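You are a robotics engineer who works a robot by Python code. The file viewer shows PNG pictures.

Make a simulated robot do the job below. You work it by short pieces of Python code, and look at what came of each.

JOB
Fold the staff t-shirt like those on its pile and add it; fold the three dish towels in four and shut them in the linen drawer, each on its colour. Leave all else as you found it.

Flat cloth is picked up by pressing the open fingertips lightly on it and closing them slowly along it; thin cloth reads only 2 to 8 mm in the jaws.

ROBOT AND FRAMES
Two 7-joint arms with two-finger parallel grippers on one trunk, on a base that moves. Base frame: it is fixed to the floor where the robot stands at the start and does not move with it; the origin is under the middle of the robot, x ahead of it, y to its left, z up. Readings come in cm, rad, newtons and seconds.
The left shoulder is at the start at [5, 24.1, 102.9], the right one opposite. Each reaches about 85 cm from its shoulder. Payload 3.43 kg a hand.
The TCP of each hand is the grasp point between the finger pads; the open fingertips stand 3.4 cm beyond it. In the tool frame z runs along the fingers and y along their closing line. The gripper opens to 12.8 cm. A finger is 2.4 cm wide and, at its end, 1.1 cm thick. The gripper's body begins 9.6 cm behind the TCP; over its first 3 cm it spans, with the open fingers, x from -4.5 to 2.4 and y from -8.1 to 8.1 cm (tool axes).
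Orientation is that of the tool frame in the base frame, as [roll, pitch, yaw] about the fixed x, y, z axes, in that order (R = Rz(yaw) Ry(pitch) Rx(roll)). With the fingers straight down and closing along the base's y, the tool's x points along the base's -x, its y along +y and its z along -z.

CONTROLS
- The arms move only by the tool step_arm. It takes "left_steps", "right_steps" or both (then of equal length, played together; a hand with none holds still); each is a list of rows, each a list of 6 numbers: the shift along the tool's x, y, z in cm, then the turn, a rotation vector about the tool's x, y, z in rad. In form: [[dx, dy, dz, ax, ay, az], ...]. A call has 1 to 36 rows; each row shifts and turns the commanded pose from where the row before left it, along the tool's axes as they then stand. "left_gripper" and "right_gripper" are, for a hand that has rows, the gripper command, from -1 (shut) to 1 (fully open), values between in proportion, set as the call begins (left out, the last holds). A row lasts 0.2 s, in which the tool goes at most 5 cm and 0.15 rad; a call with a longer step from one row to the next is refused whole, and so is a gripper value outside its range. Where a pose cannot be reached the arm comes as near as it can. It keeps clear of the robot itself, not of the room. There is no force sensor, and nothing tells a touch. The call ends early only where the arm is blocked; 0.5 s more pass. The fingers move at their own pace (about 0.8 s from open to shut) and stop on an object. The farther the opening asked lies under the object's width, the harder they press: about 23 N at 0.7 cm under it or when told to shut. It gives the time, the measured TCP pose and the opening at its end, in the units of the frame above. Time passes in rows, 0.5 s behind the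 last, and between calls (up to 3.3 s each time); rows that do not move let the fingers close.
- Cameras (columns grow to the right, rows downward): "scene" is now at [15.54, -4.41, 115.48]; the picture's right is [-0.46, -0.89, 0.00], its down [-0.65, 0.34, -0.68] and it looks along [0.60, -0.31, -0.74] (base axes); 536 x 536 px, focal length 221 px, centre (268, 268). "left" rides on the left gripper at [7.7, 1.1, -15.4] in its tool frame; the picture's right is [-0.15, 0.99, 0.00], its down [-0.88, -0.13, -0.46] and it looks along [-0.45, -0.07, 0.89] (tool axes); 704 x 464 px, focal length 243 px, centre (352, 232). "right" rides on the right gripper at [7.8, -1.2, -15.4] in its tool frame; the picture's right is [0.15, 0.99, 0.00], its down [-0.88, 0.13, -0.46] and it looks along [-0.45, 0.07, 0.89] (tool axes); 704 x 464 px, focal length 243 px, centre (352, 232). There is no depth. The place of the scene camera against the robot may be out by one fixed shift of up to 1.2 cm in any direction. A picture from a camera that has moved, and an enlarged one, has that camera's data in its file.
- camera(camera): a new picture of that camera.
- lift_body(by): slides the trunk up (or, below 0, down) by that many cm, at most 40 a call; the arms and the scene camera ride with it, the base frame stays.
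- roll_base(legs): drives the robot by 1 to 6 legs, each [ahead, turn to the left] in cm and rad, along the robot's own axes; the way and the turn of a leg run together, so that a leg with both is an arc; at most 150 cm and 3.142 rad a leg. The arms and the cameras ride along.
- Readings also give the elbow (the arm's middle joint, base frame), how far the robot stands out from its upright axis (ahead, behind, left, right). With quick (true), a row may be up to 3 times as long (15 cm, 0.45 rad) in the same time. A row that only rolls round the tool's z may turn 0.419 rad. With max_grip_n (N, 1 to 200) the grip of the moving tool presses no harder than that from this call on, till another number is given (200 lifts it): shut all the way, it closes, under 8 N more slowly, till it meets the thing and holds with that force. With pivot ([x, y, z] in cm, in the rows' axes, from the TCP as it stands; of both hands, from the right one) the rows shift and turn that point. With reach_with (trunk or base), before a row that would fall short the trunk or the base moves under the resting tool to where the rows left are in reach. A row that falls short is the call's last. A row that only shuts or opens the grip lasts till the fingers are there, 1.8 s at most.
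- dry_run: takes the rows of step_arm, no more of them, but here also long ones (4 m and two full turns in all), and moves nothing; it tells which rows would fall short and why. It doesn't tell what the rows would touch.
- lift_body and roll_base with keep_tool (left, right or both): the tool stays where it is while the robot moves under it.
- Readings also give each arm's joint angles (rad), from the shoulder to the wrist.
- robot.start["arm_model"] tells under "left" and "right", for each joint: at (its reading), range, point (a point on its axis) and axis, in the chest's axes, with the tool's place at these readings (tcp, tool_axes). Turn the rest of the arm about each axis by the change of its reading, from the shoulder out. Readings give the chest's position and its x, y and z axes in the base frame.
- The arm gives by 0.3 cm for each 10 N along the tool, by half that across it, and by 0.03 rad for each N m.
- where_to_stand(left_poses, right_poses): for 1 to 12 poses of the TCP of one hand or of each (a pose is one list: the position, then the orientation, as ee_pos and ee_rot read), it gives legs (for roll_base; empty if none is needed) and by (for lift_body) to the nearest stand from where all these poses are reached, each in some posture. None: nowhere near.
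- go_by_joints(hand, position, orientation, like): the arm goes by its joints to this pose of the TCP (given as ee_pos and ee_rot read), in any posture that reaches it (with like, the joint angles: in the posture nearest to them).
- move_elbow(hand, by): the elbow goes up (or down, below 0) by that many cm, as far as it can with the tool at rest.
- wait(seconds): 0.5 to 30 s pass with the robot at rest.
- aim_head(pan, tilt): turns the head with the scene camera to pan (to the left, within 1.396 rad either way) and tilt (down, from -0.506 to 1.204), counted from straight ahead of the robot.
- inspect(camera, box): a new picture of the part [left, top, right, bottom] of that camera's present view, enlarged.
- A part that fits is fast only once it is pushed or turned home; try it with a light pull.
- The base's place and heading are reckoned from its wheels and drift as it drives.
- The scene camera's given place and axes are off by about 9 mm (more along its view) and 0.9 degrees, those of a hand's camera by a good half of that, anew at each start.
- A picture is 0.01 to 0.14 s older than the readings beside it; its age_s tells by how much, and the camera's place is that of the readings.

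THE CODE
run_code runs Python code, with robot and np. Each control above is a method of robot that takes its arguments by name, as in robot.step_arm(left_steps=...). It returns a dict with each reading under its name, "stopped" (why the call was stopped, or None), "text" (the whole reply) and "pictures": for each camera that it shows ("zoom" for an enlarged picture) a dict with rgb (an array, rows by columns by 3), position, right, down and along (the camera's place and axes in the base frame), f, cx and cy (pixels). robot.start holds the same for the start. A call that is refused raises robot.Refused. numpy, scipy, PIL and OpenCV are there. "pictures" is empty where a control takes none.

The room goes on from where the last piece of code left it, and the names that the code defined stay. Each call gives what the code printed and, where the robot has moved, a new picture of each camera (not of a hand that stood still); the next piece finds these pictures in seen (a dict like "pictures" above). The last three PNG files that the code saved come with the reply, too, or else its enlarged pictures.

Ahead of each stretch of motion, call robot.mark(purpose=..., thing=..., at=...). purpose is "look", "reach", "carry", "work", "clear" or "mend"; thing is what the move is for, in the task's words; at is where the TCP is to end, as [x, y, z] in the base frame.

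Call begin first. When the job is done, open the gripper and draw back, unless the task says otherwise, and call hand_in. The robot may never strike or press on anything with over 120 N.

Request:
begin()

```text
The code runs in /workdir/runs/start0.
t: 0.0
left_ee_pos: [43.96, -3.71, 91.17]
left_ee_rot: [-3.141, 0.002, -3.139]
left_finger_gap: 12.8
left_joint angles: [1.524, 0.005, -1.115, 1.396, 1.435, -2.011, 1.353]
left_elbow: [35.95, 22.46, 102.37]
right_ee_pos: [34.13, -44.87, 93.31]
right_ee_rot: [-3.142, -0.001, 3.14]
right_finger_gap: 12.81
right_joint angles: [0.147, 2.019, -0.01, 1.915, 2.039, -1.555, 0.304]
right_elbow: [4.91, -51.98, 116.52]
trunk travel left (down, up): [-20.0, 20.1]
robot x, y, heading: [-0.03, 0.27, 0.002]
stands out: [48.4, 28.0, 30.0, 58.9]
chest position: [-0.08, 0.01, 102.85]
chest axes: [[1.0, 0.0, 0.0], [0.0, 1.0, 0.0], [0.0, 0.0, 1.0]]
head pan, tilt: [-0.476, 0.829]
at 0 s; pictures: scene, right, left
```

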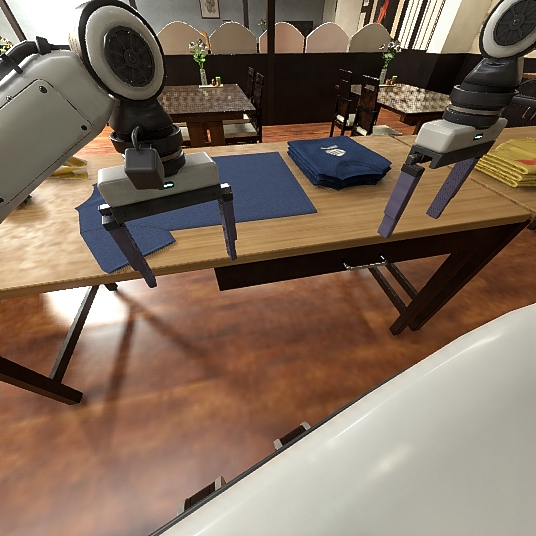

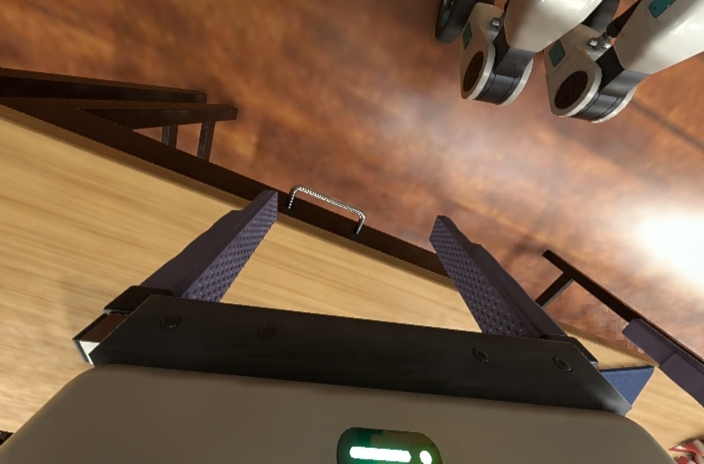

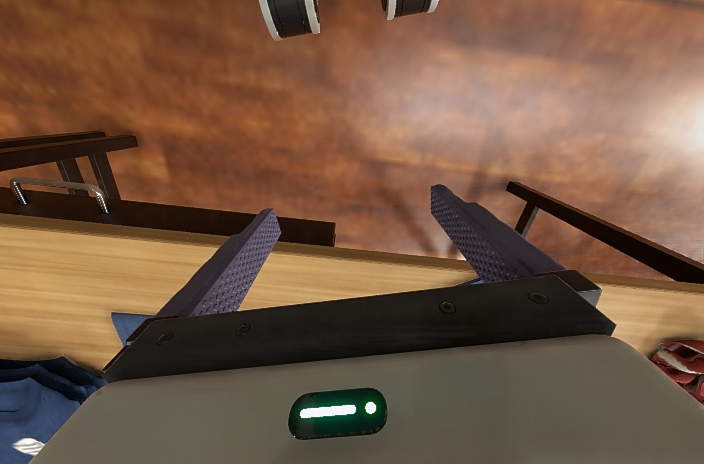

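```python
import pprint
s=robot.start
print(s.keys())
for k,v in s.items():
    if k not in('pictures','text'): print(k,v)
for c,p in s['pictures'].items(): print(c,{k:v for k,v in p.items() if k!='rgb'})
r=robot.inspect(camera='scene',box=[0,60,268,328])
r=robot.inspect(camera='scene',box=[268,60,536,328])
print([m for m in dir(robot) if not m.startswith('_')])
```

```text
dict_keys(['stopped', 'text', 't', 'left_ee_pos', 'left_ee_rot', 'left_finger_gap', 'left_joint angles', 'left_elbow', 'right_ee_pos', 'right_ee_rot', 'right_finger_gap', 'right_joint angles', 'right_elbow', 'trunk travel left (down, up)', 'robot x, y, heading', 'stands out', 'chest position', 'chest axes', 'head pan, tilt', 'pictures', 'arm_model'])
stopped None
t 0.0
left_ee_pos [43.96, -3.71, 91.17]
left_ee_rot [-3.141, 0.002, -3.139]
left_finger_gap 12.8
left_joint angles [1.524, 0.005, -1.115, 1.396, 1.435, -2.011, 1.353]
left_elbow [35.95, 22.46, 102.37]
right_ee_pos [34.13, -44.87, 93.31]
right_ee_rot [-3.142, -0.001, 3.14]
right_finger_gap 12.81
right_joint angles [0.147, 2.019, -0.01, 1.915, 2.039, -1.555, 0.304]
right_elbow [4.91, -51.98, 116.52]
trunk travel left (down, up) [-20.0, 20.1]
robot x, y, heading [-0.03, 0.27, 0.002]
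stands out [48.4, 28.0, 30.0, 58.9]
chest position [-0.08, 0.01, 102.85]
chest axes [[1.0, 0.0, 0.0], [0.0, 1.0, 0.0], [0.0, 0.0, 1.0]]
head pan, tilt [-0.476, 0.829]
arm_model {'left': {'at': [1.52332, 0.00471, -1.11492, 1.39696, 1.43536, -2.0101, 1.35228], 'range': [[-1.15192, 2.96706], [-0.40143, 2.56563], [-2.56563, 2.56563], [0.03491, 2.51327], [-2.86234, 2.86234], [-2.00713, 2.00713], [-3.00197, 3.00197]], 'point': [[5.0, 17.67, 0.0], [5.0, 24.11, 0.0], [14.29, 24.16, -0.44], [36.01, 22.46, -0.59], [39.87, 14.3, 3.24], [43.9, -3.72, 11.9], [43.9, -3.72, 6.4]], 'axis': [[0.0, -1.0, 0.0], [0.0475, 0.0, 0.9989], [-0.9989, -0.0046, 0.0475], [-0.0406, -0.4403, -0.897], [-0.1975, 0.8835, -0.4247], [-0.976, -0.2179, 0.0006], [0.0007, -0.0005, 1.0]], 'slides': [False, False, False, False, False, False, False], 'tcp': [43.88, -3.71, -11.7], 'tool_axes': [[-1.0, -0.0012, 0.0007], [-0.0012, 1.0, 0.0005], [-0.0007, 0.0005, -1.0]]}, 'right': {'at': [0.14626, 2.02022, -0.0096, 1.91428, 2.03854, -1.55509, 0.30404], 'range': [[-1.15192, 2.96706], [-0.40143, 2.56563], [-2.56563, 2.56563], [0.03491, 2.51327], [-2.86234, 2.86234], [-2.00713, 2.00713], [-3.00197, 3.00197]], 'point': [[5.0, -17.68, 0.0], [5.0, -24.12, 0.0], [4.41, -32.49, 4.0], [5.02, -52.05, 13.6], [14.73, -50.87, 14.35], [34.19, -44.76, 14.03], [34.19, -44.76, 8.53]], 'axis': [[0.0, -1.0, 0.0], [-0.9893, 0.0, -0.1457], [-0.0633, -0.9007, 0.4297], [-0.1217, 0.4344, 0.8925], [0.954, 0.2994, -0.0156], [0.2995, -0.9541, 0.0], [0.0001, 0.0, -1.0]], 'slides': [False, False, False, False, False, False, False], 'tcp': [34.19, -44.76, -9.57], 'tool_axes': [[-1.0, 0.0, -0.0001], [0.0, 1.0, 0.0], [0.0001, 0.0, -1.0]]}}
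scene {'position': array([ 15.54,  -4.41, 115.48]), 'right': array([-0.4585, -0.8887,  0.    ]), 'down': array([-0.6548,  0.3378, -0.6761]), 'along': array([ 0.6009, -0.31  , -0.7368]), 'f': 220.6, 'cx': 268.0, 'cy': 268.0, 'age_s': 0.097}
right {'position': array([ 26.57, -45.94, 108.66]), 'right': array([-1.474e-01,  9.891e-01,  1.000e-04]), 'down': array([0.8807, 0.1312, 0.4551]), 'along': array([ 0.4501,  0.0673, -0.8904]), 'f': 242.8, 'cx': 352.0, 'cy': 232.0, 'age_s': 0.093}
left {'position': array([ 36.17,  -2.52, 106.69]), 'right': array([1.454e-01, 9.894e-01, 3.000e-04]), 'down': array([ 0.8805, -0.1295,  0.456 ]), 'along': array([ 0.4512, -0.0661, -0.89  ]), 'f': 242.8, 'cx': 352.0, 'cy': 232.0, 'age_s': 0.114}
['Refused', 'start']
at 0 s; pictures: 002_zoom.png, 003_zoom.png
```

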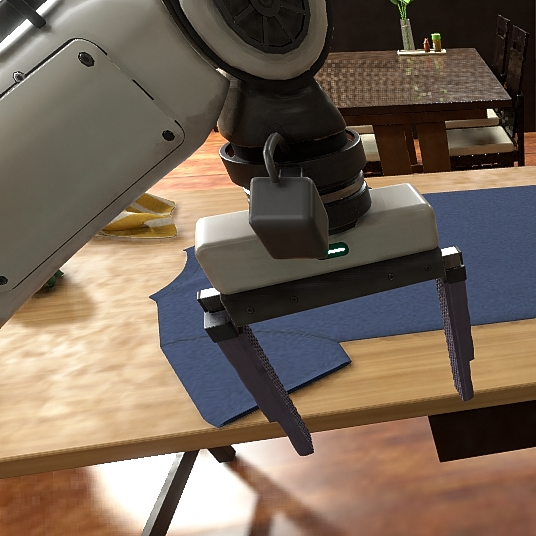

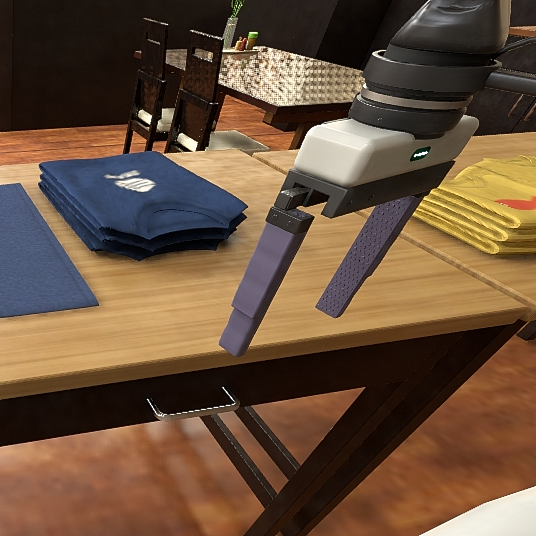

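```python
from PIL import Image
import cv2
def save(p,name,scale=1):
    im=Image.fromarray(np.asarray(p['rgb']).astype(np.uint8))
    if scale!=1: im=im.resize((int(im.width*scale),int(im.height*scale)),Image.LANCZOS)
    im.save(name)
robot.mark(purpose='look',thing='the table with the t-shirt and dish towels',at=[43.96,-3.71,91.17])
r=robot.aim_head(pan=0.55,tilt=0.65)
print(r['text'])
P_left0=robot.camera(camera='scene')['pictures']['scene']
save(P_left0,'a.png',2)
```

```text
t: 1.7
left_ee_pos: [43.96, -3.71, 91.17]
left_ee_rot: [-3.141, 0.002, -3.139]
left_finger_gap: 12.8
left_joint angles: [1.524, 0.005, -1.115, 1.396, 1.435, -2.011, 1.353]
left_elbow: [35.95, 22.46, 102.37]
right_ee_pos: [34.13, -44.87, 93.31]
right_ee_rot: [-3.142, -0.001, 3.14]
right_finger_gap: 12.81
right_joint angles: [0.147, 2.019, -0.01, 1.915, 2.039, -1.555, 0.304]
right_elbow: [4.91, -51.98, 116.52]
trunk travel left (down, up): [-20.0, 20.1]
robot x, y, heading: [-0.03, 0.27, 0.002]
stands out: [48.4, 28.0, 30.0, 58.9]
chest position: [-0.08, 0.01, 102.84]
chest axes: [[1.0, 0.0, 0.0], [0.0, 1.0, 0.0], [0.0, 0.0, 1.0]]
head pan, tilt: [0.55, 0.651]
at 2 s; pictures: scene, a.png
```

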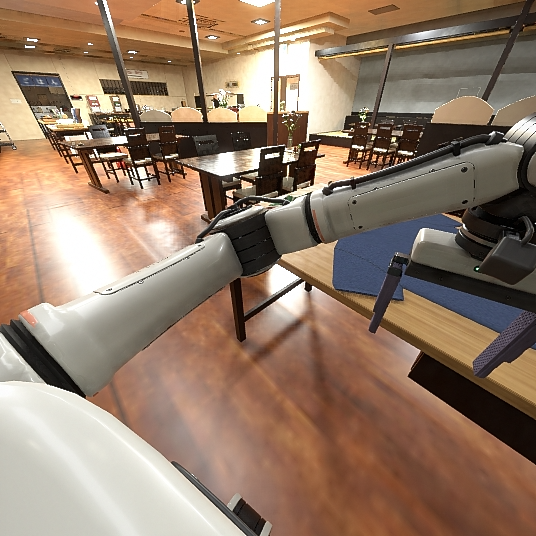

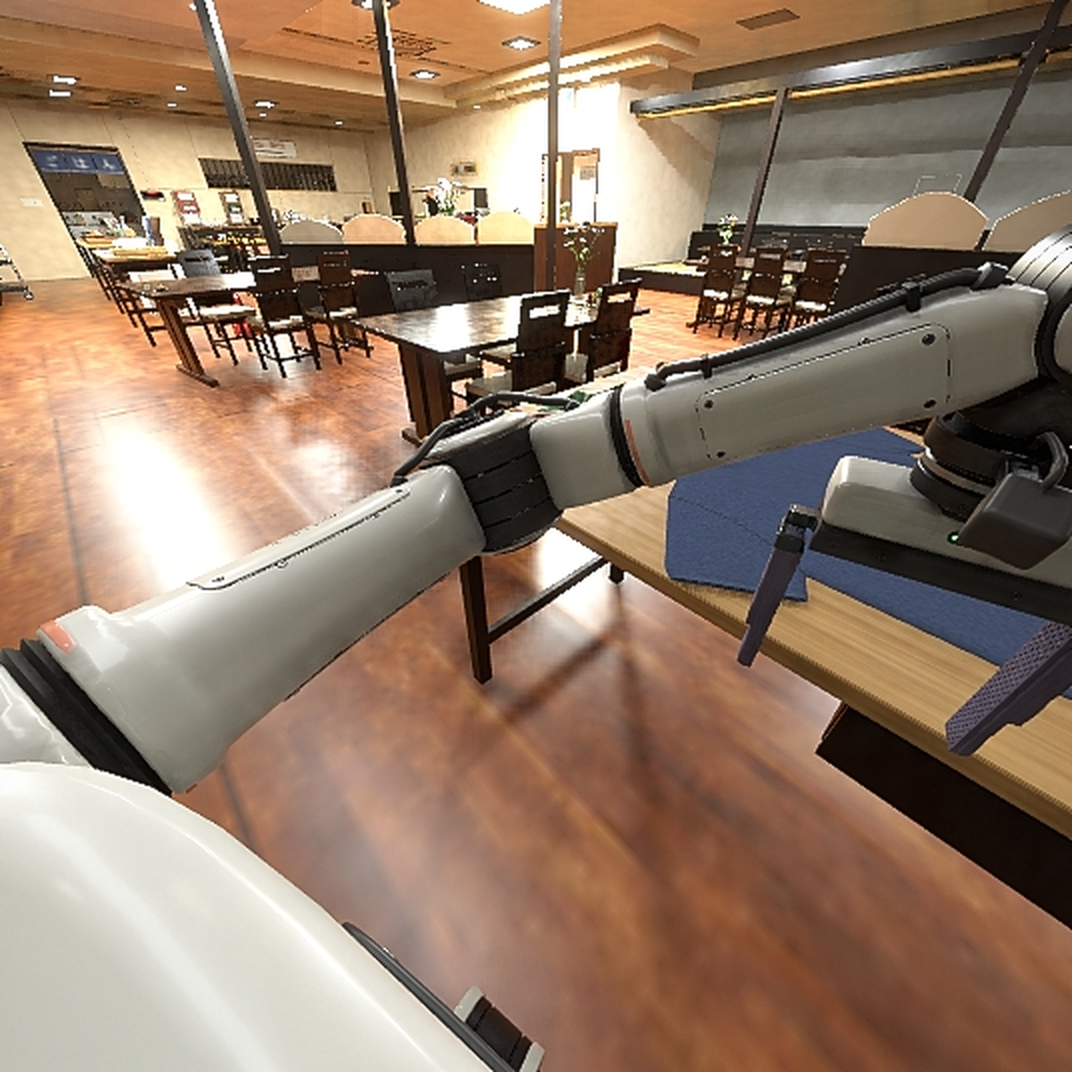

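```python
from scipy.spatial.transform import Rotation as Rot
def ray(p,u,v):
    d=np.array(p['along'])+(u-p['cx'])/p['f']*np.array(p['right'])+(v-p['cy'])/p['f']*np.array(p['down'])
    return np.array(p['position'],float),d/np.linalg.norm(d)
def onz(p,u,v,z):
    o,d=ray(p,u,v); return o+d*(z-o[2])/d[2]
def proj(p,X):
    q=np.asarray(X,float)-p['position']; a=q@p['along']
    return np.stack([p['cx']+p['f']*(q@p['right'])/a,p['cy']+p['f']*(q@p['down'])/a],-1)
def tri(*obs):
    A=np.zeros((3,3));b=np.zeros(3);L=[]
    for p,u,v in obs:
        o,d=ray(p,u,v);M=np.eye(3)-np.outer(d,d);A+=M;b+=M@o;L.append((o,M))
    X=np.linalg.solve(A,b)
    return X.round(2),[round(float(np.linalg.norm(M@(X-o))),2) for o,M in L]
np.set_printoptions(precision=2,suppress=True,linewidth=150)
S0=robot.start['pictures']
print('hem',tri((S0['scene'],317.5,212.5),(S0['left'],111,313)))
print('sleeve',tri((S0['scene'],109.5,273.5),(S0['right'],654,366)))
print('handle L',tri((S0['scene'],348,269),(S0['left'],97,187),(S0['right'],362,215)))
print('handle R',tri((S0['scene'],386,263),(S0['left'],14,181),(S0['right'],296,188)))
print('drawer bl',tri((S0['scene'],219,291),(S0['left'],335,223)))
for z in (74,75,76):
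  print(z,[onz(S0['scene'],u,v,z) for u,v in [(0,290),(530,213),(317.5,212.5),(279,152),(109,273)]])
```

```text
hem (array([ 58.22, -42.68,  79.27]), [0.24, 0.24])
sleeve (array([57.44, 10.91, 81.68]), [0.58, 0.58])
handle L (array([ 41.43, -41.93,  71.42]), [0.18, 0.39, 0.54])
handle R (array([ 38.54, -52.99,  71.47]), [0.35, 0.11, 0.42])
drawer bl (array([54.93, -8.86, 65.22]), [0.37, 0.37])
74 [array([71.89, 37.02, 74.  ]), array([  31.57, -110.24,   74.  ]), array([ 64.05, -47.92,  74.  ]), array([115.88, -62.28,  74.  ]), array([66.09, 14.24, 74.  ])]
75 [array([70.54, 36.03, 75.  ]), array([  31.18, -107.68,   75.  ]), array([ 62.88, -46.87,  75.  ]), array([113.47, -60.89,  75.  ]), array([64.87, 13.79, 75.  ])]
76 [array([69.18, 35.03, 76.  ]), array([  30.8 , -105.13,   76.  ]), array([ 61.71, -45.82,  76.  ]), array([111.05, -59.49,  76.  ]), array([63.65, 13.34, 76.  ])]
at 2 s; pictures: none, as the robot has not moved
```

```python
from scipy.spatial.transform import Slerp
ST=dict(r)
def upd(r):
    global ST
    for k,v in r.items():
        if k not in('pictures','text'): ST[k]=v
    return r
def pose(h): return np.array(ST[h+'_ee_pos'],float),Rot.from_euler('xyz',ST[h+'_ee_rot'])
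def brief(r=None):
    r=r or ST
    print('t',r.get('t'),'stopped',r.get('stopped'),'base',r.get('robot x, y, heading'),'chest z',r.get('chest position',[0,0,0])[2])
    for h in('left','right'):
        if h+'_ee_pos' in r: print(' ',h,r[h+'_ee_pos'],r[h+'_ee_rot'],'gap',r[h+'_finger_gap'],'elb',r[h+'_elbow'],'q',r[h+'_joint angles'])
def rows_from(p0,R0,poses):
    rows=[]
    for p,R in poses:
        rows.append([float(x) for x in np.r_[R0.inv().apply(np.asarray(p)-p0),(R0.inv()*R).as_rotvec()]]);p0,R0=np.asarray(p,float),R
    return rows
def lin(p0,R0,p1,R1,n=None,v=4.5,w=0.14):
    p0=np.asarray(p0,float);p1=np.asarray(p1,float)
    rv=(R0.inv()*R1).as_rotvec()
    if n is None: n=max(1,int(np.ceil(max(np.linalg.norm(p1-p0)/v,np.linalg.norm(rv)/w))))
    return [(p0+(p1-p0)*t,R0*Rot.from_rotvec(rv*t)) for t in np.arange(1,n+1)/n]
RD=Rot.from_euler('xyz',[np.pi,0,np.pi])
p,R=pose('left')
tgt=np.array([32,45,93.])
rows=rows_from(p,R,lin(p,R,tgt,RD))
print(robot.dry_run(left_steps=rows)['text'])
robot.mark(purpose='look',thing='the table with the t-shirt and dish towels',at=list(tgt))
r=upd(robot.step_arm(left_steps=rows));brief(r)
r=upd(robot.lift_body(by=19));brief(r)
r=upd(robot.aim_head(pan=0.0,tilt=0.65))
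P1=robot.camera(camera='scene')['pictures']['scene'];save(P1,'a.png',2)
```

```text
every row is in reach
t 4.6 stopped None base [-0.03, 0.27, 0.002] chest z 102.83
  left [31.85, 44.94, 92.95] [-3.14, 0.0, -3.141] gap 12.8 elb [6.81, 55.37, 103.59] q [1.752, 1.574, -1.279, 1.986, 1.775, -2.0, 0.457]
  right [34.13, -44.87, 93.31] [-3.142, -0.001, 3.14] gap 12.81 elb [4.68, -52.2, 116.71] q [0.147, 2.019, -0.009, 1.915, 2.039, -1.555, 0.304]
t 7.5 stopped None base [-0.03, 0.27, 0.002] chest z 121.83
  left [31.87, 44.88, 112.09] [-3.141, 0.0, -3.139] gap 12.8 elb [6.8, 55.28, 122.65] q [1.81, 1.573, -1.339, 1.986, 1.773, -2.0, 0.459]
  right [34.09, -44.83, 112.17] [-3.142, -0.001, 3.14] gap 12.81 elb [5.02, -51.99, 135.39] q [0.147, 2.019, -0.012, 1.915, 2.037, -1.553, 0.304]
at 9 s; pictures: scene, right, left, a.png
```

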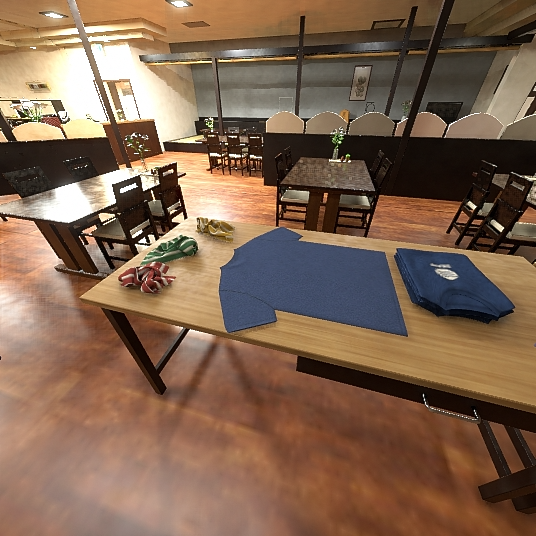

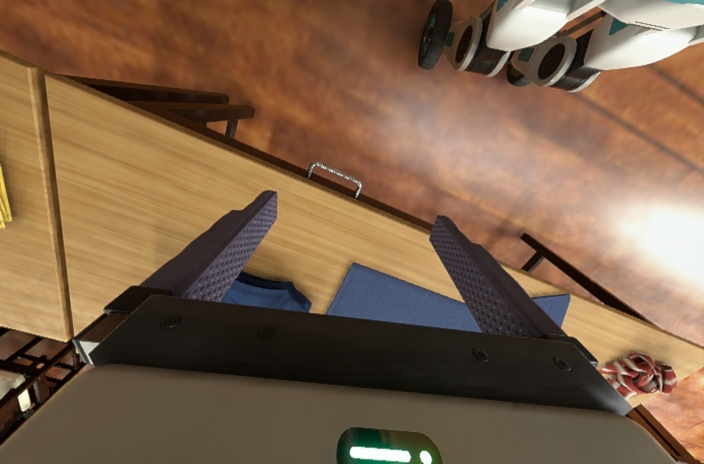

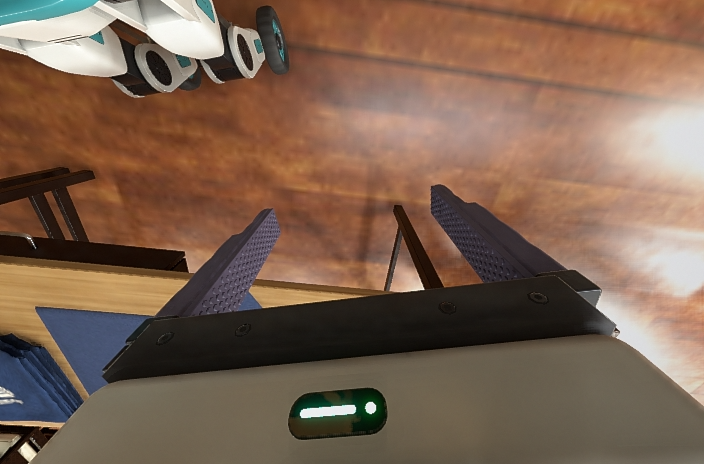

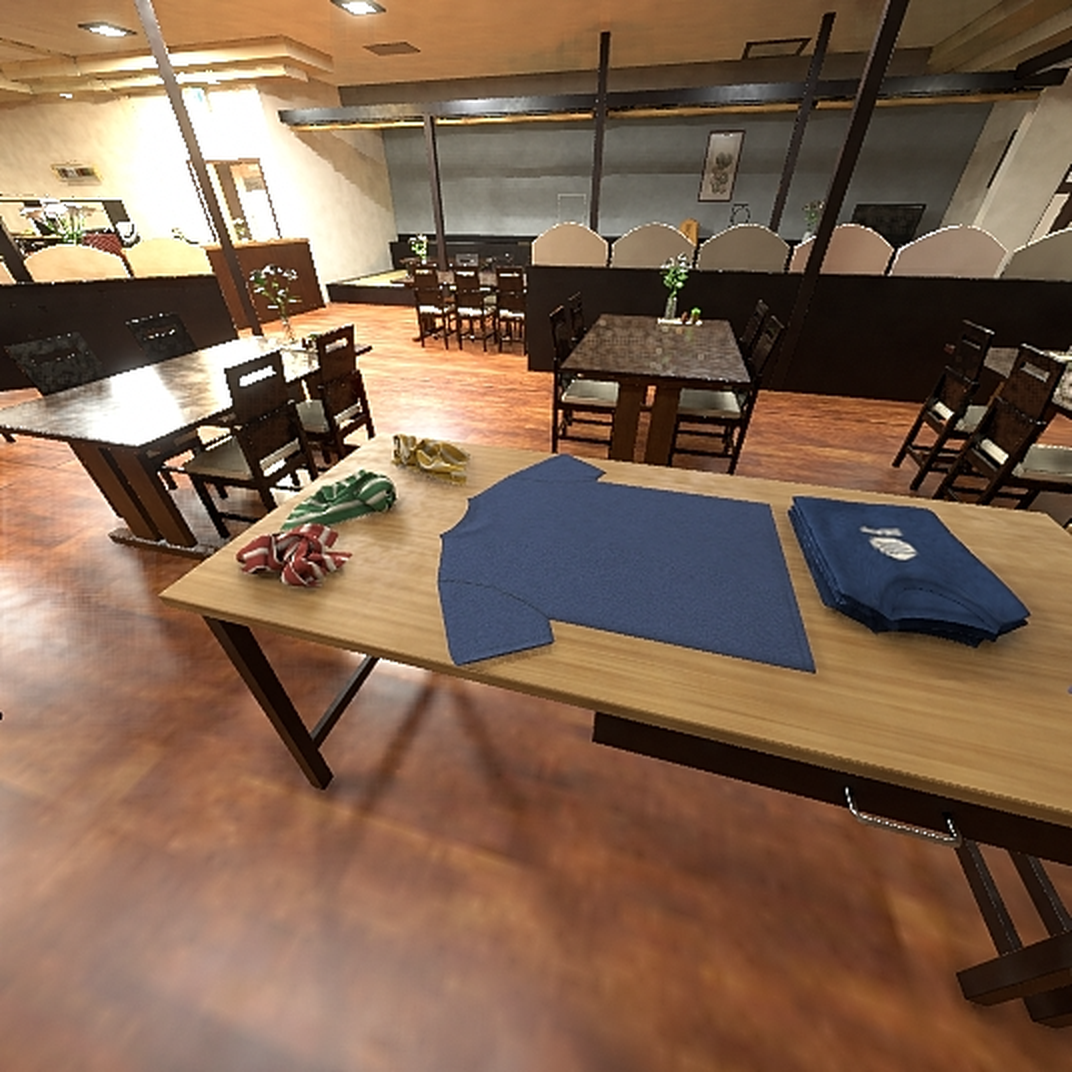

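```python
Z={}
Z['pile']=robot.inspect(camera='scene',box=[385,215,525,355])['pictures']['zoom']
Z['shirt']=robot.inspect(camera='scene',box=[205,170,425,390])['pictures']['zoom']
Z['tow']=robot.inspect(camera='scene',box=[100,180,250,330])['pictures']['zoom']
save(Z['pile'],'a.png',2);save(Z['shirt'],'b.png',2);save(Z['tow'],'c.png',2)
print({k:v for k,v in Z['pile'].items() if k!='rgb'},Z['pile']['rgb'].shape)
```

```text
{'position': array([ 17.65,  -0.01, 136.28]), 'right': array([-0., -1.,  0.]), 'down': array([-0.61,  0.  , -0.8 ]), 'along': array([ 0.8 , -0.  , -0.61]), 'f': 844.6, 'cx': -447.9, 'cy': 202.9, 'age_s': 0.089} (536, 536, 3)
at 9 s; pictures: a.png, b.png, c.png
```

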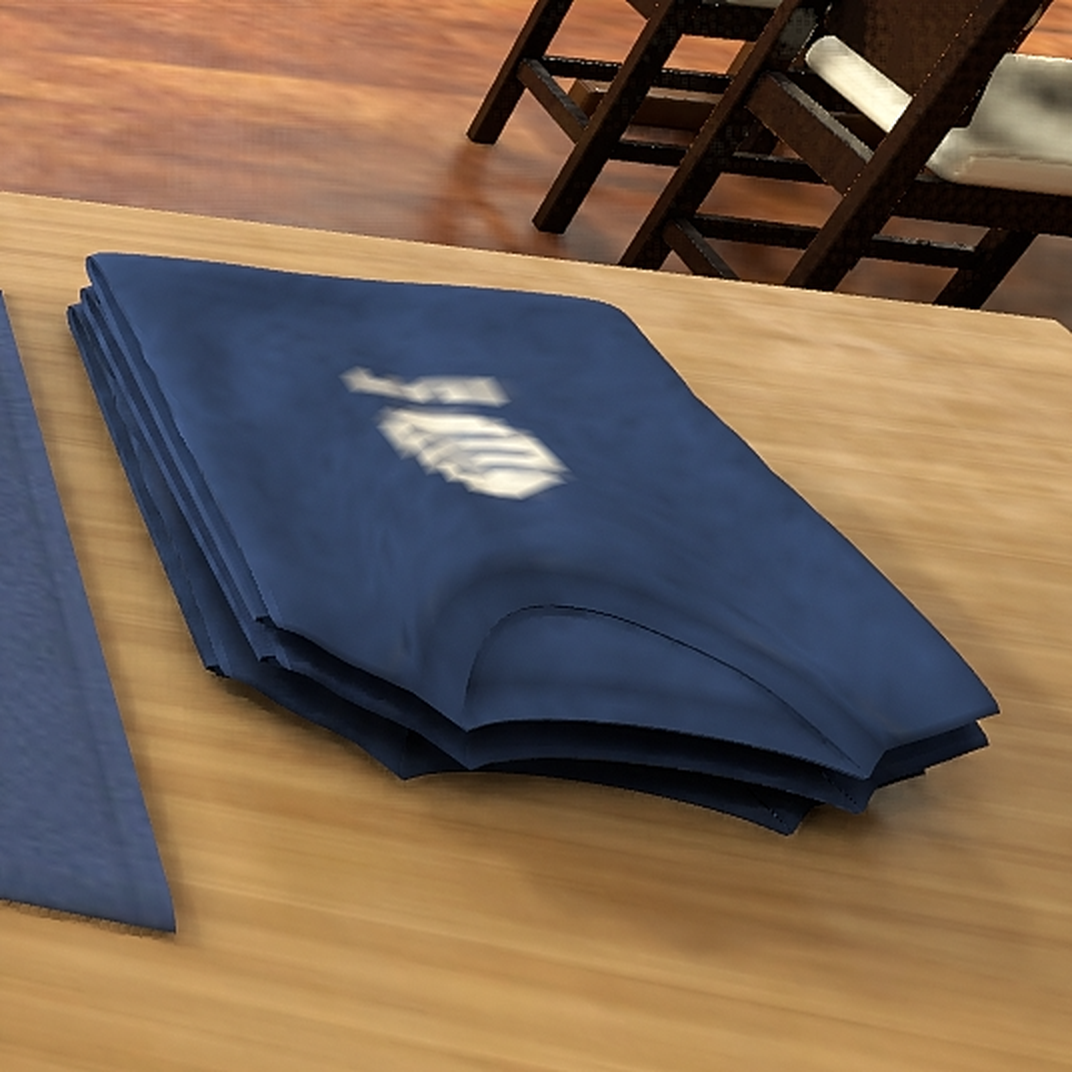

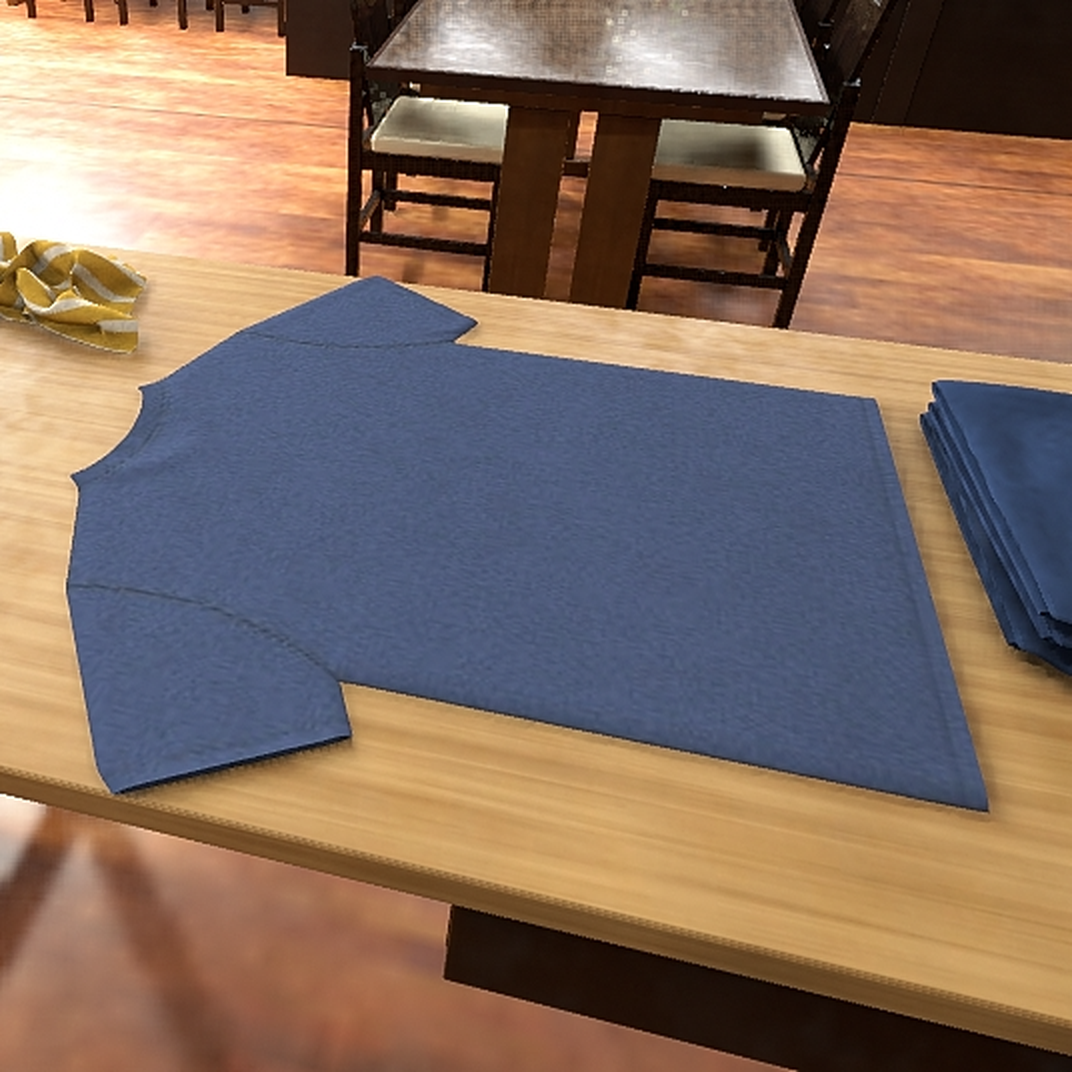

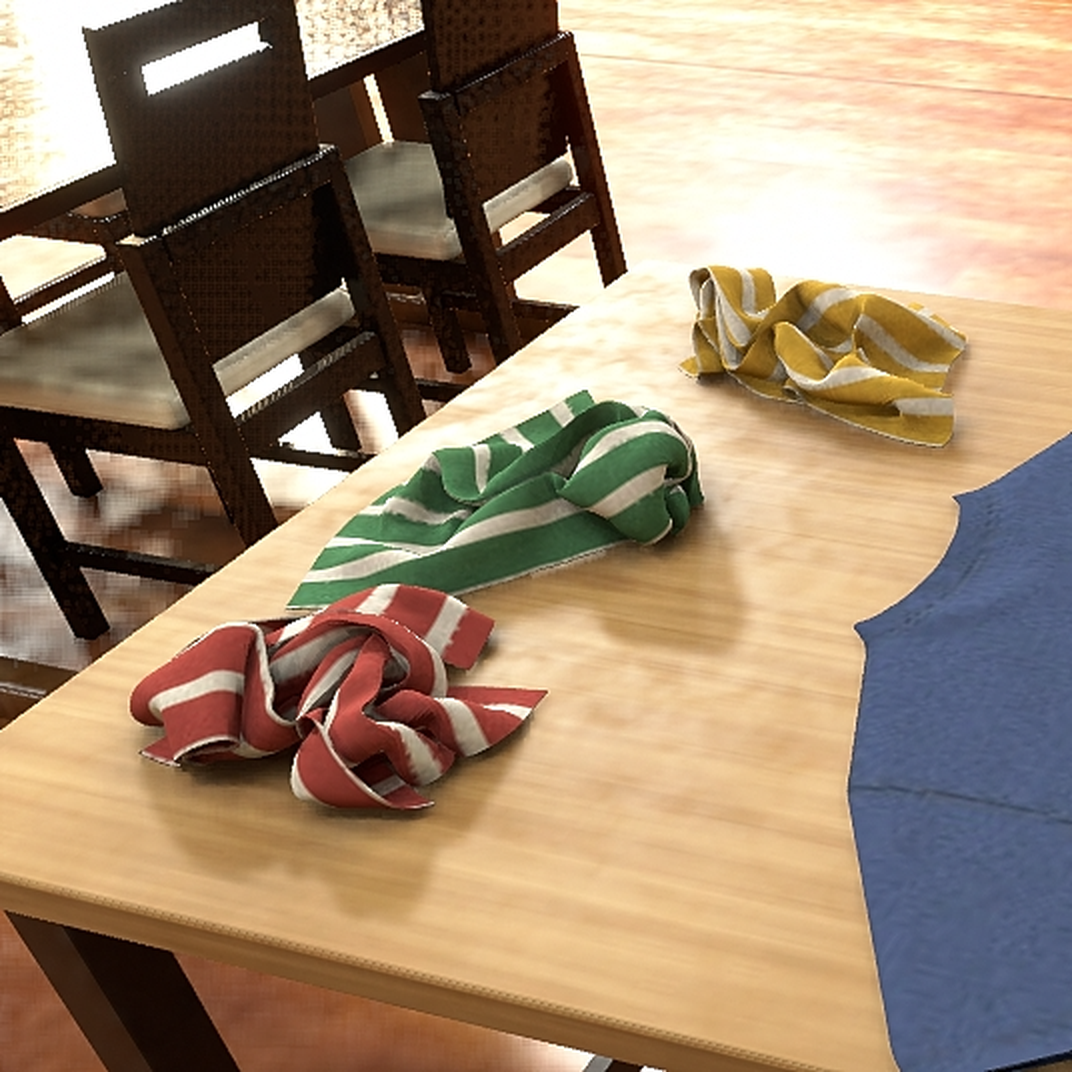

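```python
R1=seen.get('right') if 'right' in seen else None
R1=robot.camera(camera='right')['pictures']['right'];L1=robot.camera(camera='left')['pictures']['left']
zs=Z['shirt']
print('hem near',tri((S0['scene'],317.5,212.5),(S0['left'],111,313),(zs,988/2,811/2),(R1,353.5,263),(L1,35,307)))
print('hem far',tri((S0['scene'],279,151.5),(zs,876/2,399/2)))
print('sleeve',tri((S0['scene'],109.5,273.5),(S0['right'],654,366),(zs,114/2,793/2),(R1,570,294)))
print('sleeve2',tri((S0['scene'],175.5,241.5),(zs,351/2,738/2)))
for z in (78,79,80):
    a=onz(P1,80,298,z);b=onz(P1,536,402,z);c=onz(P1,190,217,z);d=onz(P1,522,257,z)
    print(z,a,b,c,d,np.arctan2(*(a-b)[[1,0]])-np.pi/2,np.arctan2(*(c-d)[[1,0]])-np.pi/2,np.arctan2(*(c-a)[[1,0]]))
```

```text
hem near (array([ 57.4 , -41.15,  80.67]), [0.8, 0.09, 0.22, 0.87, 0.09])
hem far (array([107.63, -57.13,  77.62]), [0.33, 0.33])
sleeve (array([57.9 , 11.48, 81.78]), [1.06, 0.23, 0.18, 0.89])
sleeve2 (array([64.63, -3.08, 78.54]), [0.09, 0.09])
78 [75.93 69.56 78.  ] [ 40.54 -65.04  78.  ] [147.05  48.83  78.  ] [ 102.69 -118.64   78.  ] -0.2571186458421759 -0.2589113565751697 -0.2836056246128279
79 [74.93 68.36 79.  ] [ 40.15 -63.93  79.  ] [144.83  47.99  79.  ] [ 101.23 -116.6    79.  ] -0.2571186458421759 -0.2589113565751695 -0.28360562461282796
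80 [73.93 67.17 80.  ] [ 39.75 -62.81  80.  ] [142.61  47.15  80.  ] [  99.77 -114.57   80.  ] -0.2571186458421759 -0.2589113565751697 -0.28360562461282784
at 9 s; pictures: none, as the robot has not moved
```

```python
TH=-0.26
def T2W(X):
    X=np.asarray(X,float);c,s=np.cos(TH),np.sin(TH)
    return np.stack([c*X[...,0]-s*X[...,1],s*X[...,0]+c*X[...,1],X[...,2]],-1)
def W2T(X):
    X=np.asarray(X,float);c,s=np.cos(TH),np.sin(TH)
    return np.stack([c*X[...,0]+s*X[...,1],-s*X[...,0]+c*X[...,1],X[...,2]],-1)
def topview(ps,z,xr,yr,sc=6,name='a.png',grid=10,marks=()):
    if isinstance(ps,dict): ps=[ps]
    xs=np.arange(xr[1],xr[0],-1/sc);ys=np.arange(yr[1],yr[0],-1/sc)
    YY,XX=np.meshgrid(ys,xs)
    W=T2W(np.stack([XX,YY,np.full_like(XX,z)],-1))
    out=np.zeros(XX.shape+(3,),np.uint8)
    for p in ps:
        uv=proj(p,W).astype(np.float32);a=(W-p['position'])@p['along']
        im=np.asarray(p['rgb']).astype(np.uint8)
        m=cv2.remap(im,uv[...,0]-.5,uv[...,1]-.5,cv2.INTER_CUBIC)
        ok=(a>0)&(uv[...,0]>1)&(uv[...,1]>1)&(uv[...,0]<im.shape[1]-1)&(uv[...,1]<im.shape[0]-1)
        out[ok]=m[ok]
    ov=out.copy()
    if grid:
        for x in np.arange(np.ceil(xr[0]/grid)*grid,xr[1],grid):
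            r_=int(round((xr[1]-x)*sc));cv2.line(ov,(0,r_),(out.shape[1],r_),(255,255,255),1)
        for y in np.arange(np.ceil(yr[0]/grid)*grid,yr[1],grid):
            c_=int(round((yr[1]-y)*sc));cv2.line(ov,(c_,0),(c_,out.shape[0]),(255,255,255),1)
        out=cv2.addWeighted(out,.7,ov,.3,0)
        for x in np.arange(np.ceil(xr[0]/grid)*grid,xr[1],grid):
            cv2.putText(out,'%d'%x,(2,int((xr[1]-x)*sc)-2),0,.45,(0,255,255),1)
        for y in np.arange(np.ceil(yr[0]/grid)*grid,yr[1],grid):
            cv2.putText(out,'%d'%y,(int((yr[1]-y)*sc)+2,12),0,.45,(0,255,255),1)
    for m in marks: cv2.circle(out,(int((yr[1]-m[1])*sc),int((xr[1]-m[0])*sc)),4,(255,0,255),1)
    Image.fromarray(out).save(name);return out
_=topview([P1,Z['pile'],Z['shirt'],Z['tow']],79,(40,140),(-100,95),sc=7)
for n,(u,v) in dict(hemN=(988,811),hemF=(876,399),pitN=(340,681),pitF=(454,343),slN1=(114,793),slN2=(351,738),slF1=(375,276),slF2=(478,322),shN=(66,588),shF=(243,331),nkN=(71,475),nkF=(138,386)).items():
    print(n,W2T(onz(zs,u/2,v/2,79.5)))
for z in (83,85):
  print(z,[W2T(onz(Z['pile'],u/2,v/2,z)) for u,v in [(88,256),(612,302),(998,712),(270,620),(466,730),(868,778)]])
print([W2T(onz(Z['pile'],u/2,v/2,79.5)) for u,v in [(68,315),(213,672),(402,778),(790,835)]])
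```

```text
hemN [ 67.04 -25.86  79.5 ]
hemF [115.39 -26.17  79.5 ]
pitN [67.1  15.43 79.5 ]
pitF [115.56  14.81  79.5 ]
slN1 [54.37 27.01 79.5 ]
slN2 [62.43 13.57 79.5 ]
slF1 [128.45  25.97  79.5 ]
slF2 [120.67  12.99  79.5 ]
shN [70.88 37.99 79.5 ]
shF [112.3   36.86  79.5 ]
nkN [84.24 43.74 79.5 ]
nkF [99.28 43.54 79.5 ]
83 [array([113.73, -29.81,  83.  ]), array([116.07, -57.58,  83.  ]), array([ 84.64, -59.96,  83.  ]), array([ 82.84, -31.86,  83.  ]), array([ 77.76, -37.96,  83.  ]), array([ 79.04, -52.73,  83.  ])]
85 [array([110.1 , -28.53,  85.  ]), array([112.35, -55.25,  85.  ]), array([ 82.1 , -57.54,  85.  ]), array([ 80.37, -30.49,  85.  ]), array([ 75.48, -36.37,  85.  ]), array([ 76.71, -50.58,  85.  ])]
[array([112.62, -29.66,  79.5 ]), array([ 82.74, -30.79,  79.5 ]), array([ 77.96, -37.1 ,  79.5 ]), array([ 78.69, -51.69,  79.5 ])]
at 9 s; pictures: a.png
```

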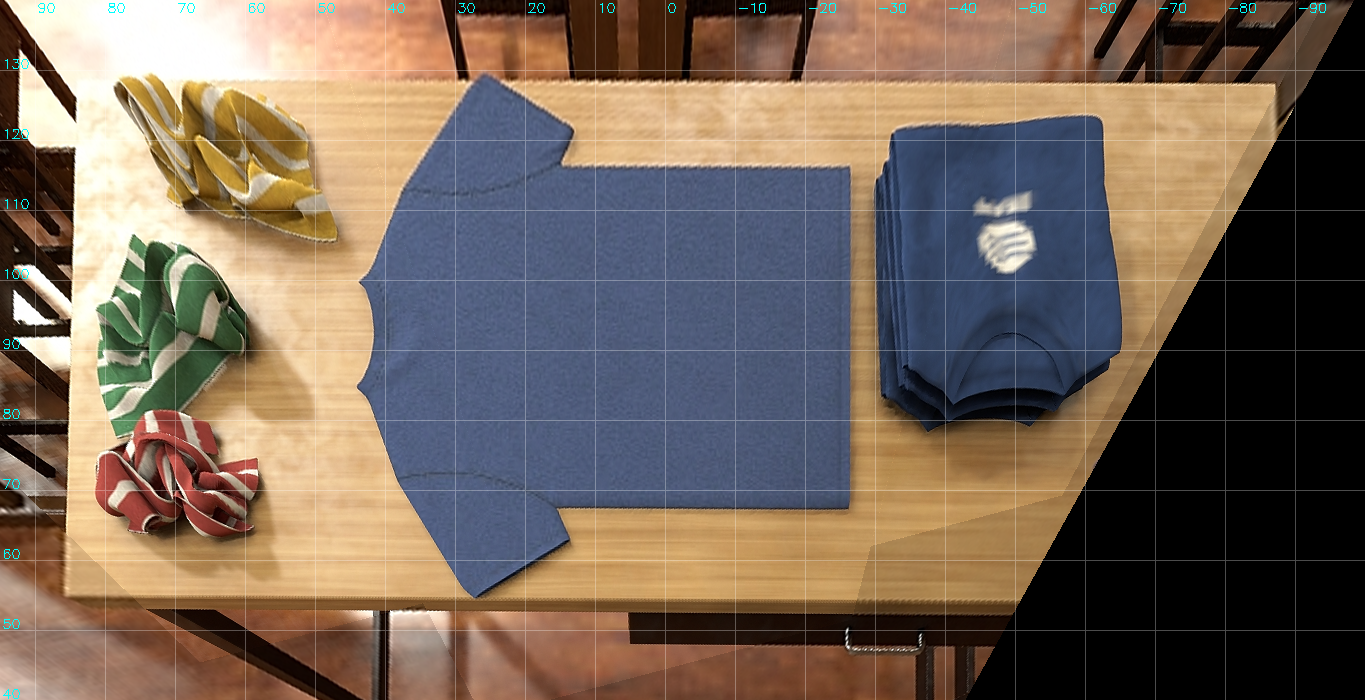

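```python
print(ST['stands out'],ST['trunk travel left (down, up)'])
a=robot.inspect(camera='right',box=[400,0,704,200])['pictures']['zoom']
b=robot.inspect(camera='left',box=[0,0,304,200])['pictures']['zoom']
print(a['rgb'].shape)
print(onz(R1,433,35,10),onz(L1,272,40,10))
print(tri((R1,553,62),(S0['right'],572,92)),tri((R1,462,50),(S0['right'],478,70)))
```

```text
[38.7, 28.0, 60.9, 58.9] [-39.0, 1.1]
(464, 704, 3)
[ -2.57 -18.73  10.  ] [-3.36 18.92 10.  ]
(array([15.44, -7.83, 64.21]), [4.59, 4.59]) (array([ 17.75, -30.07,  75.19]), [3.26, 3.26])
at 9 s; pictures: 018_zoom.png, 019_zoom.png
```

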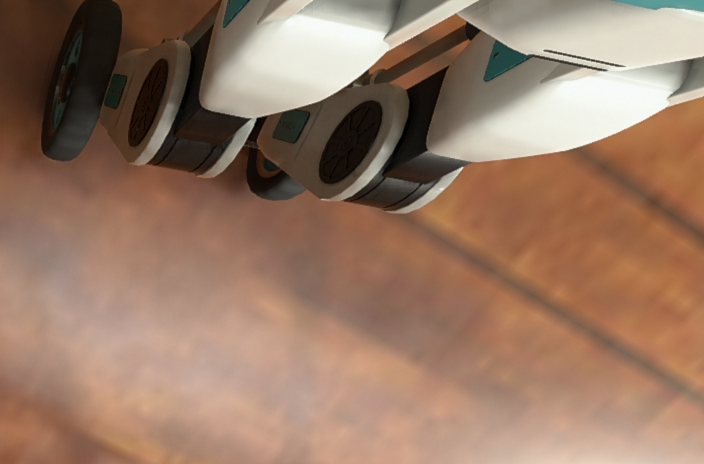

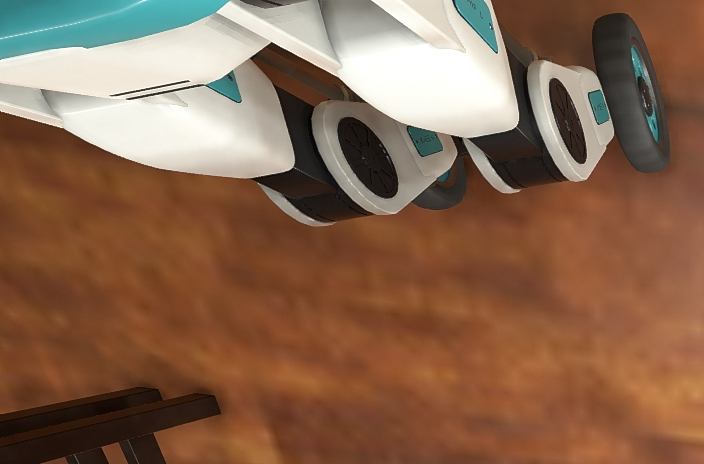

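```python
print('slit',tri((a,585,60),(b,150,91)))
print('L knee cover',tri((a,470,160),(b,480,137)),'R',tri((a,235,117),(b,255,177)))
print('L knee',tri((a,400,212),(b,510,192)),'R',tri((a,205,177),(b,320,225)))
AM=robot.start['arm_model']
def fk(h,q,full=False):
    m=AM[h];Rm=np.eye(3);t=np.zeros(3);pts=[];axs=[]
    for i in range(7):
        pt=np.array(m['point'][i]);ax=np.array(m['axis'][i]);ax=ax/np.linalg.norm(ax)
        pts.append(Rm@pt+t);axs.append(Rm@ax)
        Ri=Rot.from_rotvec(ax*(q[i]-m['at'][i])).as_matrix()
        t=t+Rm@(pt-Ri@pt);Rm=Rm@Ri
    p=Rm@np.array(m['tcp'])+t;R=Rm@np.array(m['tool_axes']).T
    return (p,R,np.array(pts),np.array(axs)) if full else (p,R)
for h in('left','right'):
    p,R=fk(h,ST[h+'_joint angles']);print(p+ST['chest position'],ST[h+'_ee_pos'],Rot.from_matrix(R).as_euler('xyz'))
    P=np.array(AM[h]['point']);print(np.linalg.norm(P[3]-P[1]),np.linalg.norm(P[5]-P[3]),np.linalg.norm(np.array(AM[h]['tcp'])-P[5]))
```

```text
slit (array([ 7.53,  0.74, 77.26]), [0.17, 0.17])
L knee cover (array([ 9.12, 13.41, 56.88]), [0.18, 0.18]) R (array([  8.96, -12.25,  56.13]), [0.34, 0.34])
L knee (array([13.66, 12.45, 52.11]), [0.33, 0.33]) R (array([ 13.59, -11.19,  51.67]), [0.41, 0.41])
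[ 31.84  44.97 112.01] [31.87, 44.88, 112.14] [ 3.14 -0.   -3.14]
31.059470375394362 30.06068196165882 23.600010593217963
[ 34.19 -44.7  112.29] [34.22, -44.9, 112.26] [ 3.14  0.   -3.14]
31.06517825475978 30.07021616151104 23.6
at 9 s; pictures: none, as the robot has not moved
```

```python
RT=Rot.from_euler('z',TH)
TIP=3.4
def ori(yaw=0,lean=0,ldir=None,side=0):
    """table-frame tool orientation: fingers down, camera toward the robot at yaw 0; lean (deg) tips the fingers toward direction ldir (deg, default = yaw)"""
    if ldir is None: ldir=yaw
    ax=np.array([np.sin(np.radians(ldir)),-np.cos(np.radians(ldir)),0])
    return Rot.from_rotvec(ax*np.radians(lean))*Rot.from_euler('z',yaw,degrees=True)*RD
def tipT(h):
    p,R=pose(h);return W2T(p+R.apply([0,0,TIP])),RT.inv()*R
def baseT():
    x,y,a=ST['robot x, y, heading'];b=W2T([x,y,0]);return np.array([b[0],b[1],a-TH])
def toW(tip,R):
    Rw=RT*R;return T2W(tip)-Rw.apply([0,0,TIP]),Rw
def show():
    print('t',ST.get('t'),'stopped',ST.get('stopped'),'baseT',baseT().round(3),'chest z',ST['chest position'][2])
    for h in('left','right'):
        t,R=tipT(h);print(' ',h,'tip',t,'z',R.apply([0,0,1]),'x',R.apply([1,0,0]),'gap',ST[h+'_finger_gap'],'elb',W2T(ST[h+'_elbow']).round(0),'q',np.array(ST[h+'_joint angles']))
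def G(gap): return float(np.clip(gap/6.4-1,-1,1))
robot.mark(purpose='reach',thing='staff t-shirt',at=[float(v) for v in T2W([58.5,24.8,90])])
r=upd(robot.roll_base(legs=[[12,-0.262]]));show()
r=upd(robot.aim_head(pan=0.0,tilt=0.85))
P2=robot.camera(camera='scene')['pictures']['scene']
_=topview([P2],79.5,(40,140),(-100,95),sc=7)
```

```text
t 10.5 stopped None baseT [12.    1.73 -0.01] chest z 121.87
  left tip [ 44.01  46.23 108.72] z [-0. -0. -1.] x [-1.  0.  0.] gap 12.8 elb [ 19.  57. 123.] q [ 1.81  1.57 -1.34  1.98  1.77 -2.    0.46]
  right tip [ 45.73 -43.3  108.96] z [ 0. -0. -1.] x [-1.  0. -0.] gap 12.81 elb [ 16. -51. 135.] q [ 0.14  2.02 -0.01  1.92  2.04 -1.55  0.3 ]
at 12 s; pictures: scene, right, left, a.png
```

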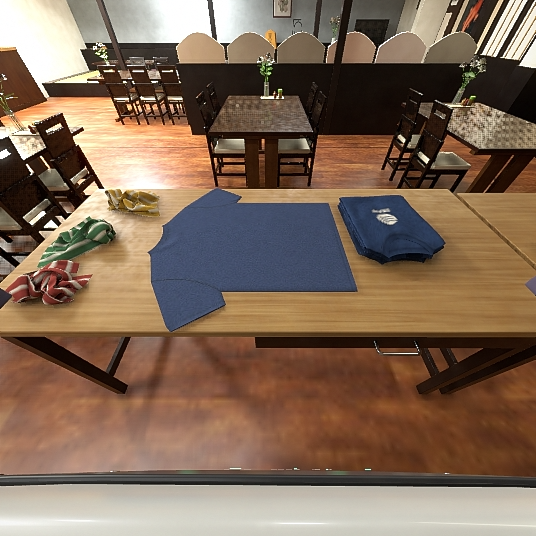

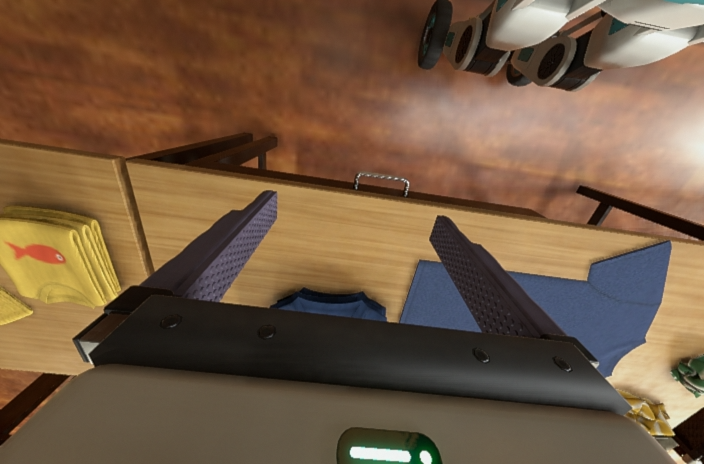

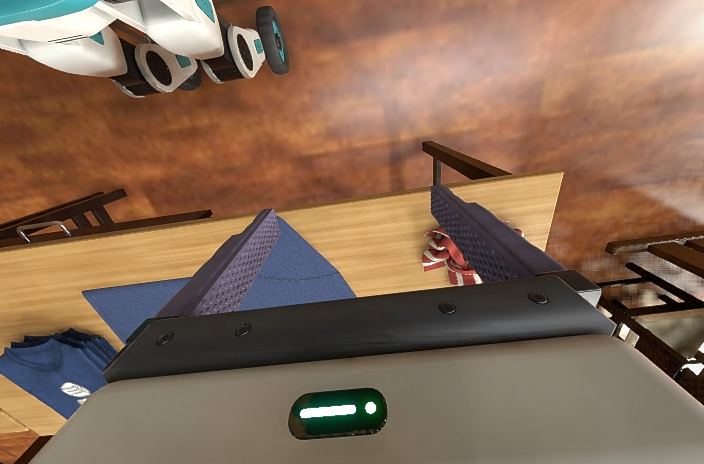

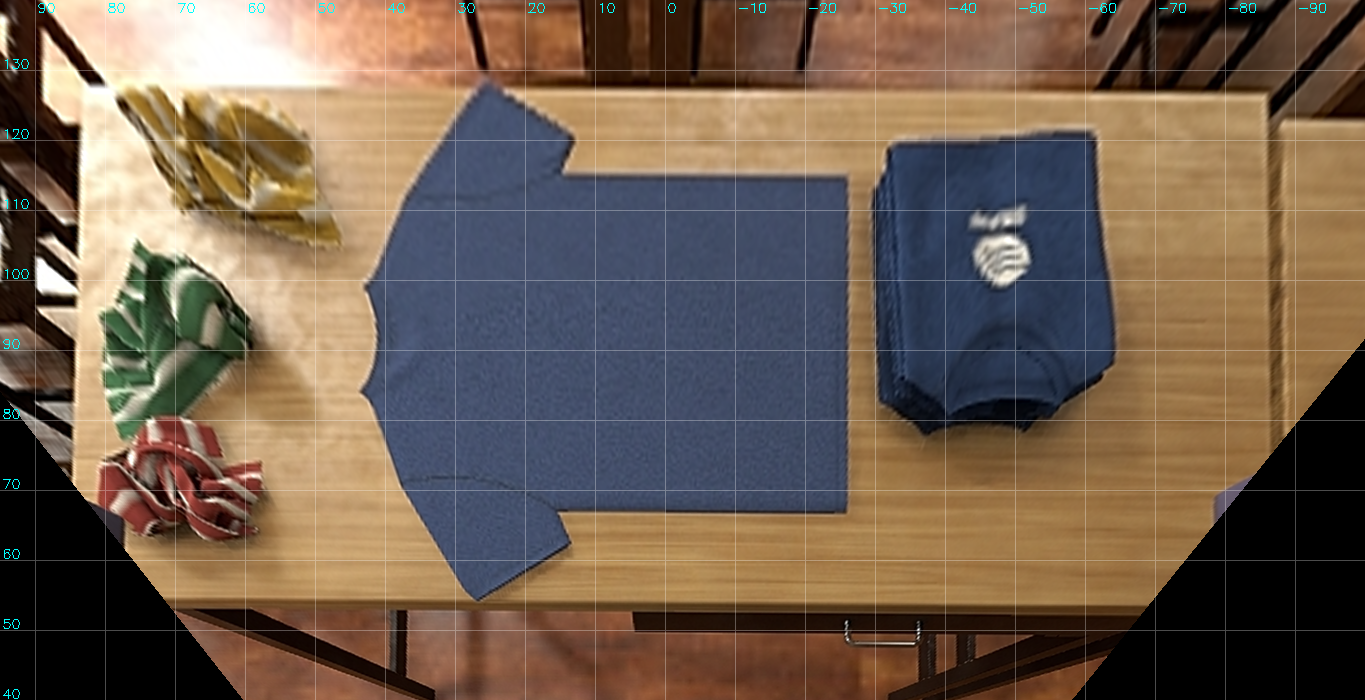

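```python
R2=seen['right'];L2=seen['left']
Z2={}
Z2['pile']=robot.inspect(camera='scene',box=[335,175,450,290])['pictures']['zoom']
Z2['sl']=robot.inspect(camera='scene',box=[130,180,290,340])['pictures']['zoom']
Z2['hem']=robot.inspect(camera='scene',box=[280,190,440,350])['pictures']['zoom']
robot.mark(purpose='look',thing='staff t-shirt and its pile',at=ST['right_ee_pos'])
r=upd(robot.aim_head(pan=-0.75,tilt=0.7))
P3=robot.camera(camera='scene')['pictures']['scene']
save(P3,'a.png',2);save(Z2['pile'],'b.png',2)
```

```text
at 13 s; pictures: scene, a.png, b.png
```

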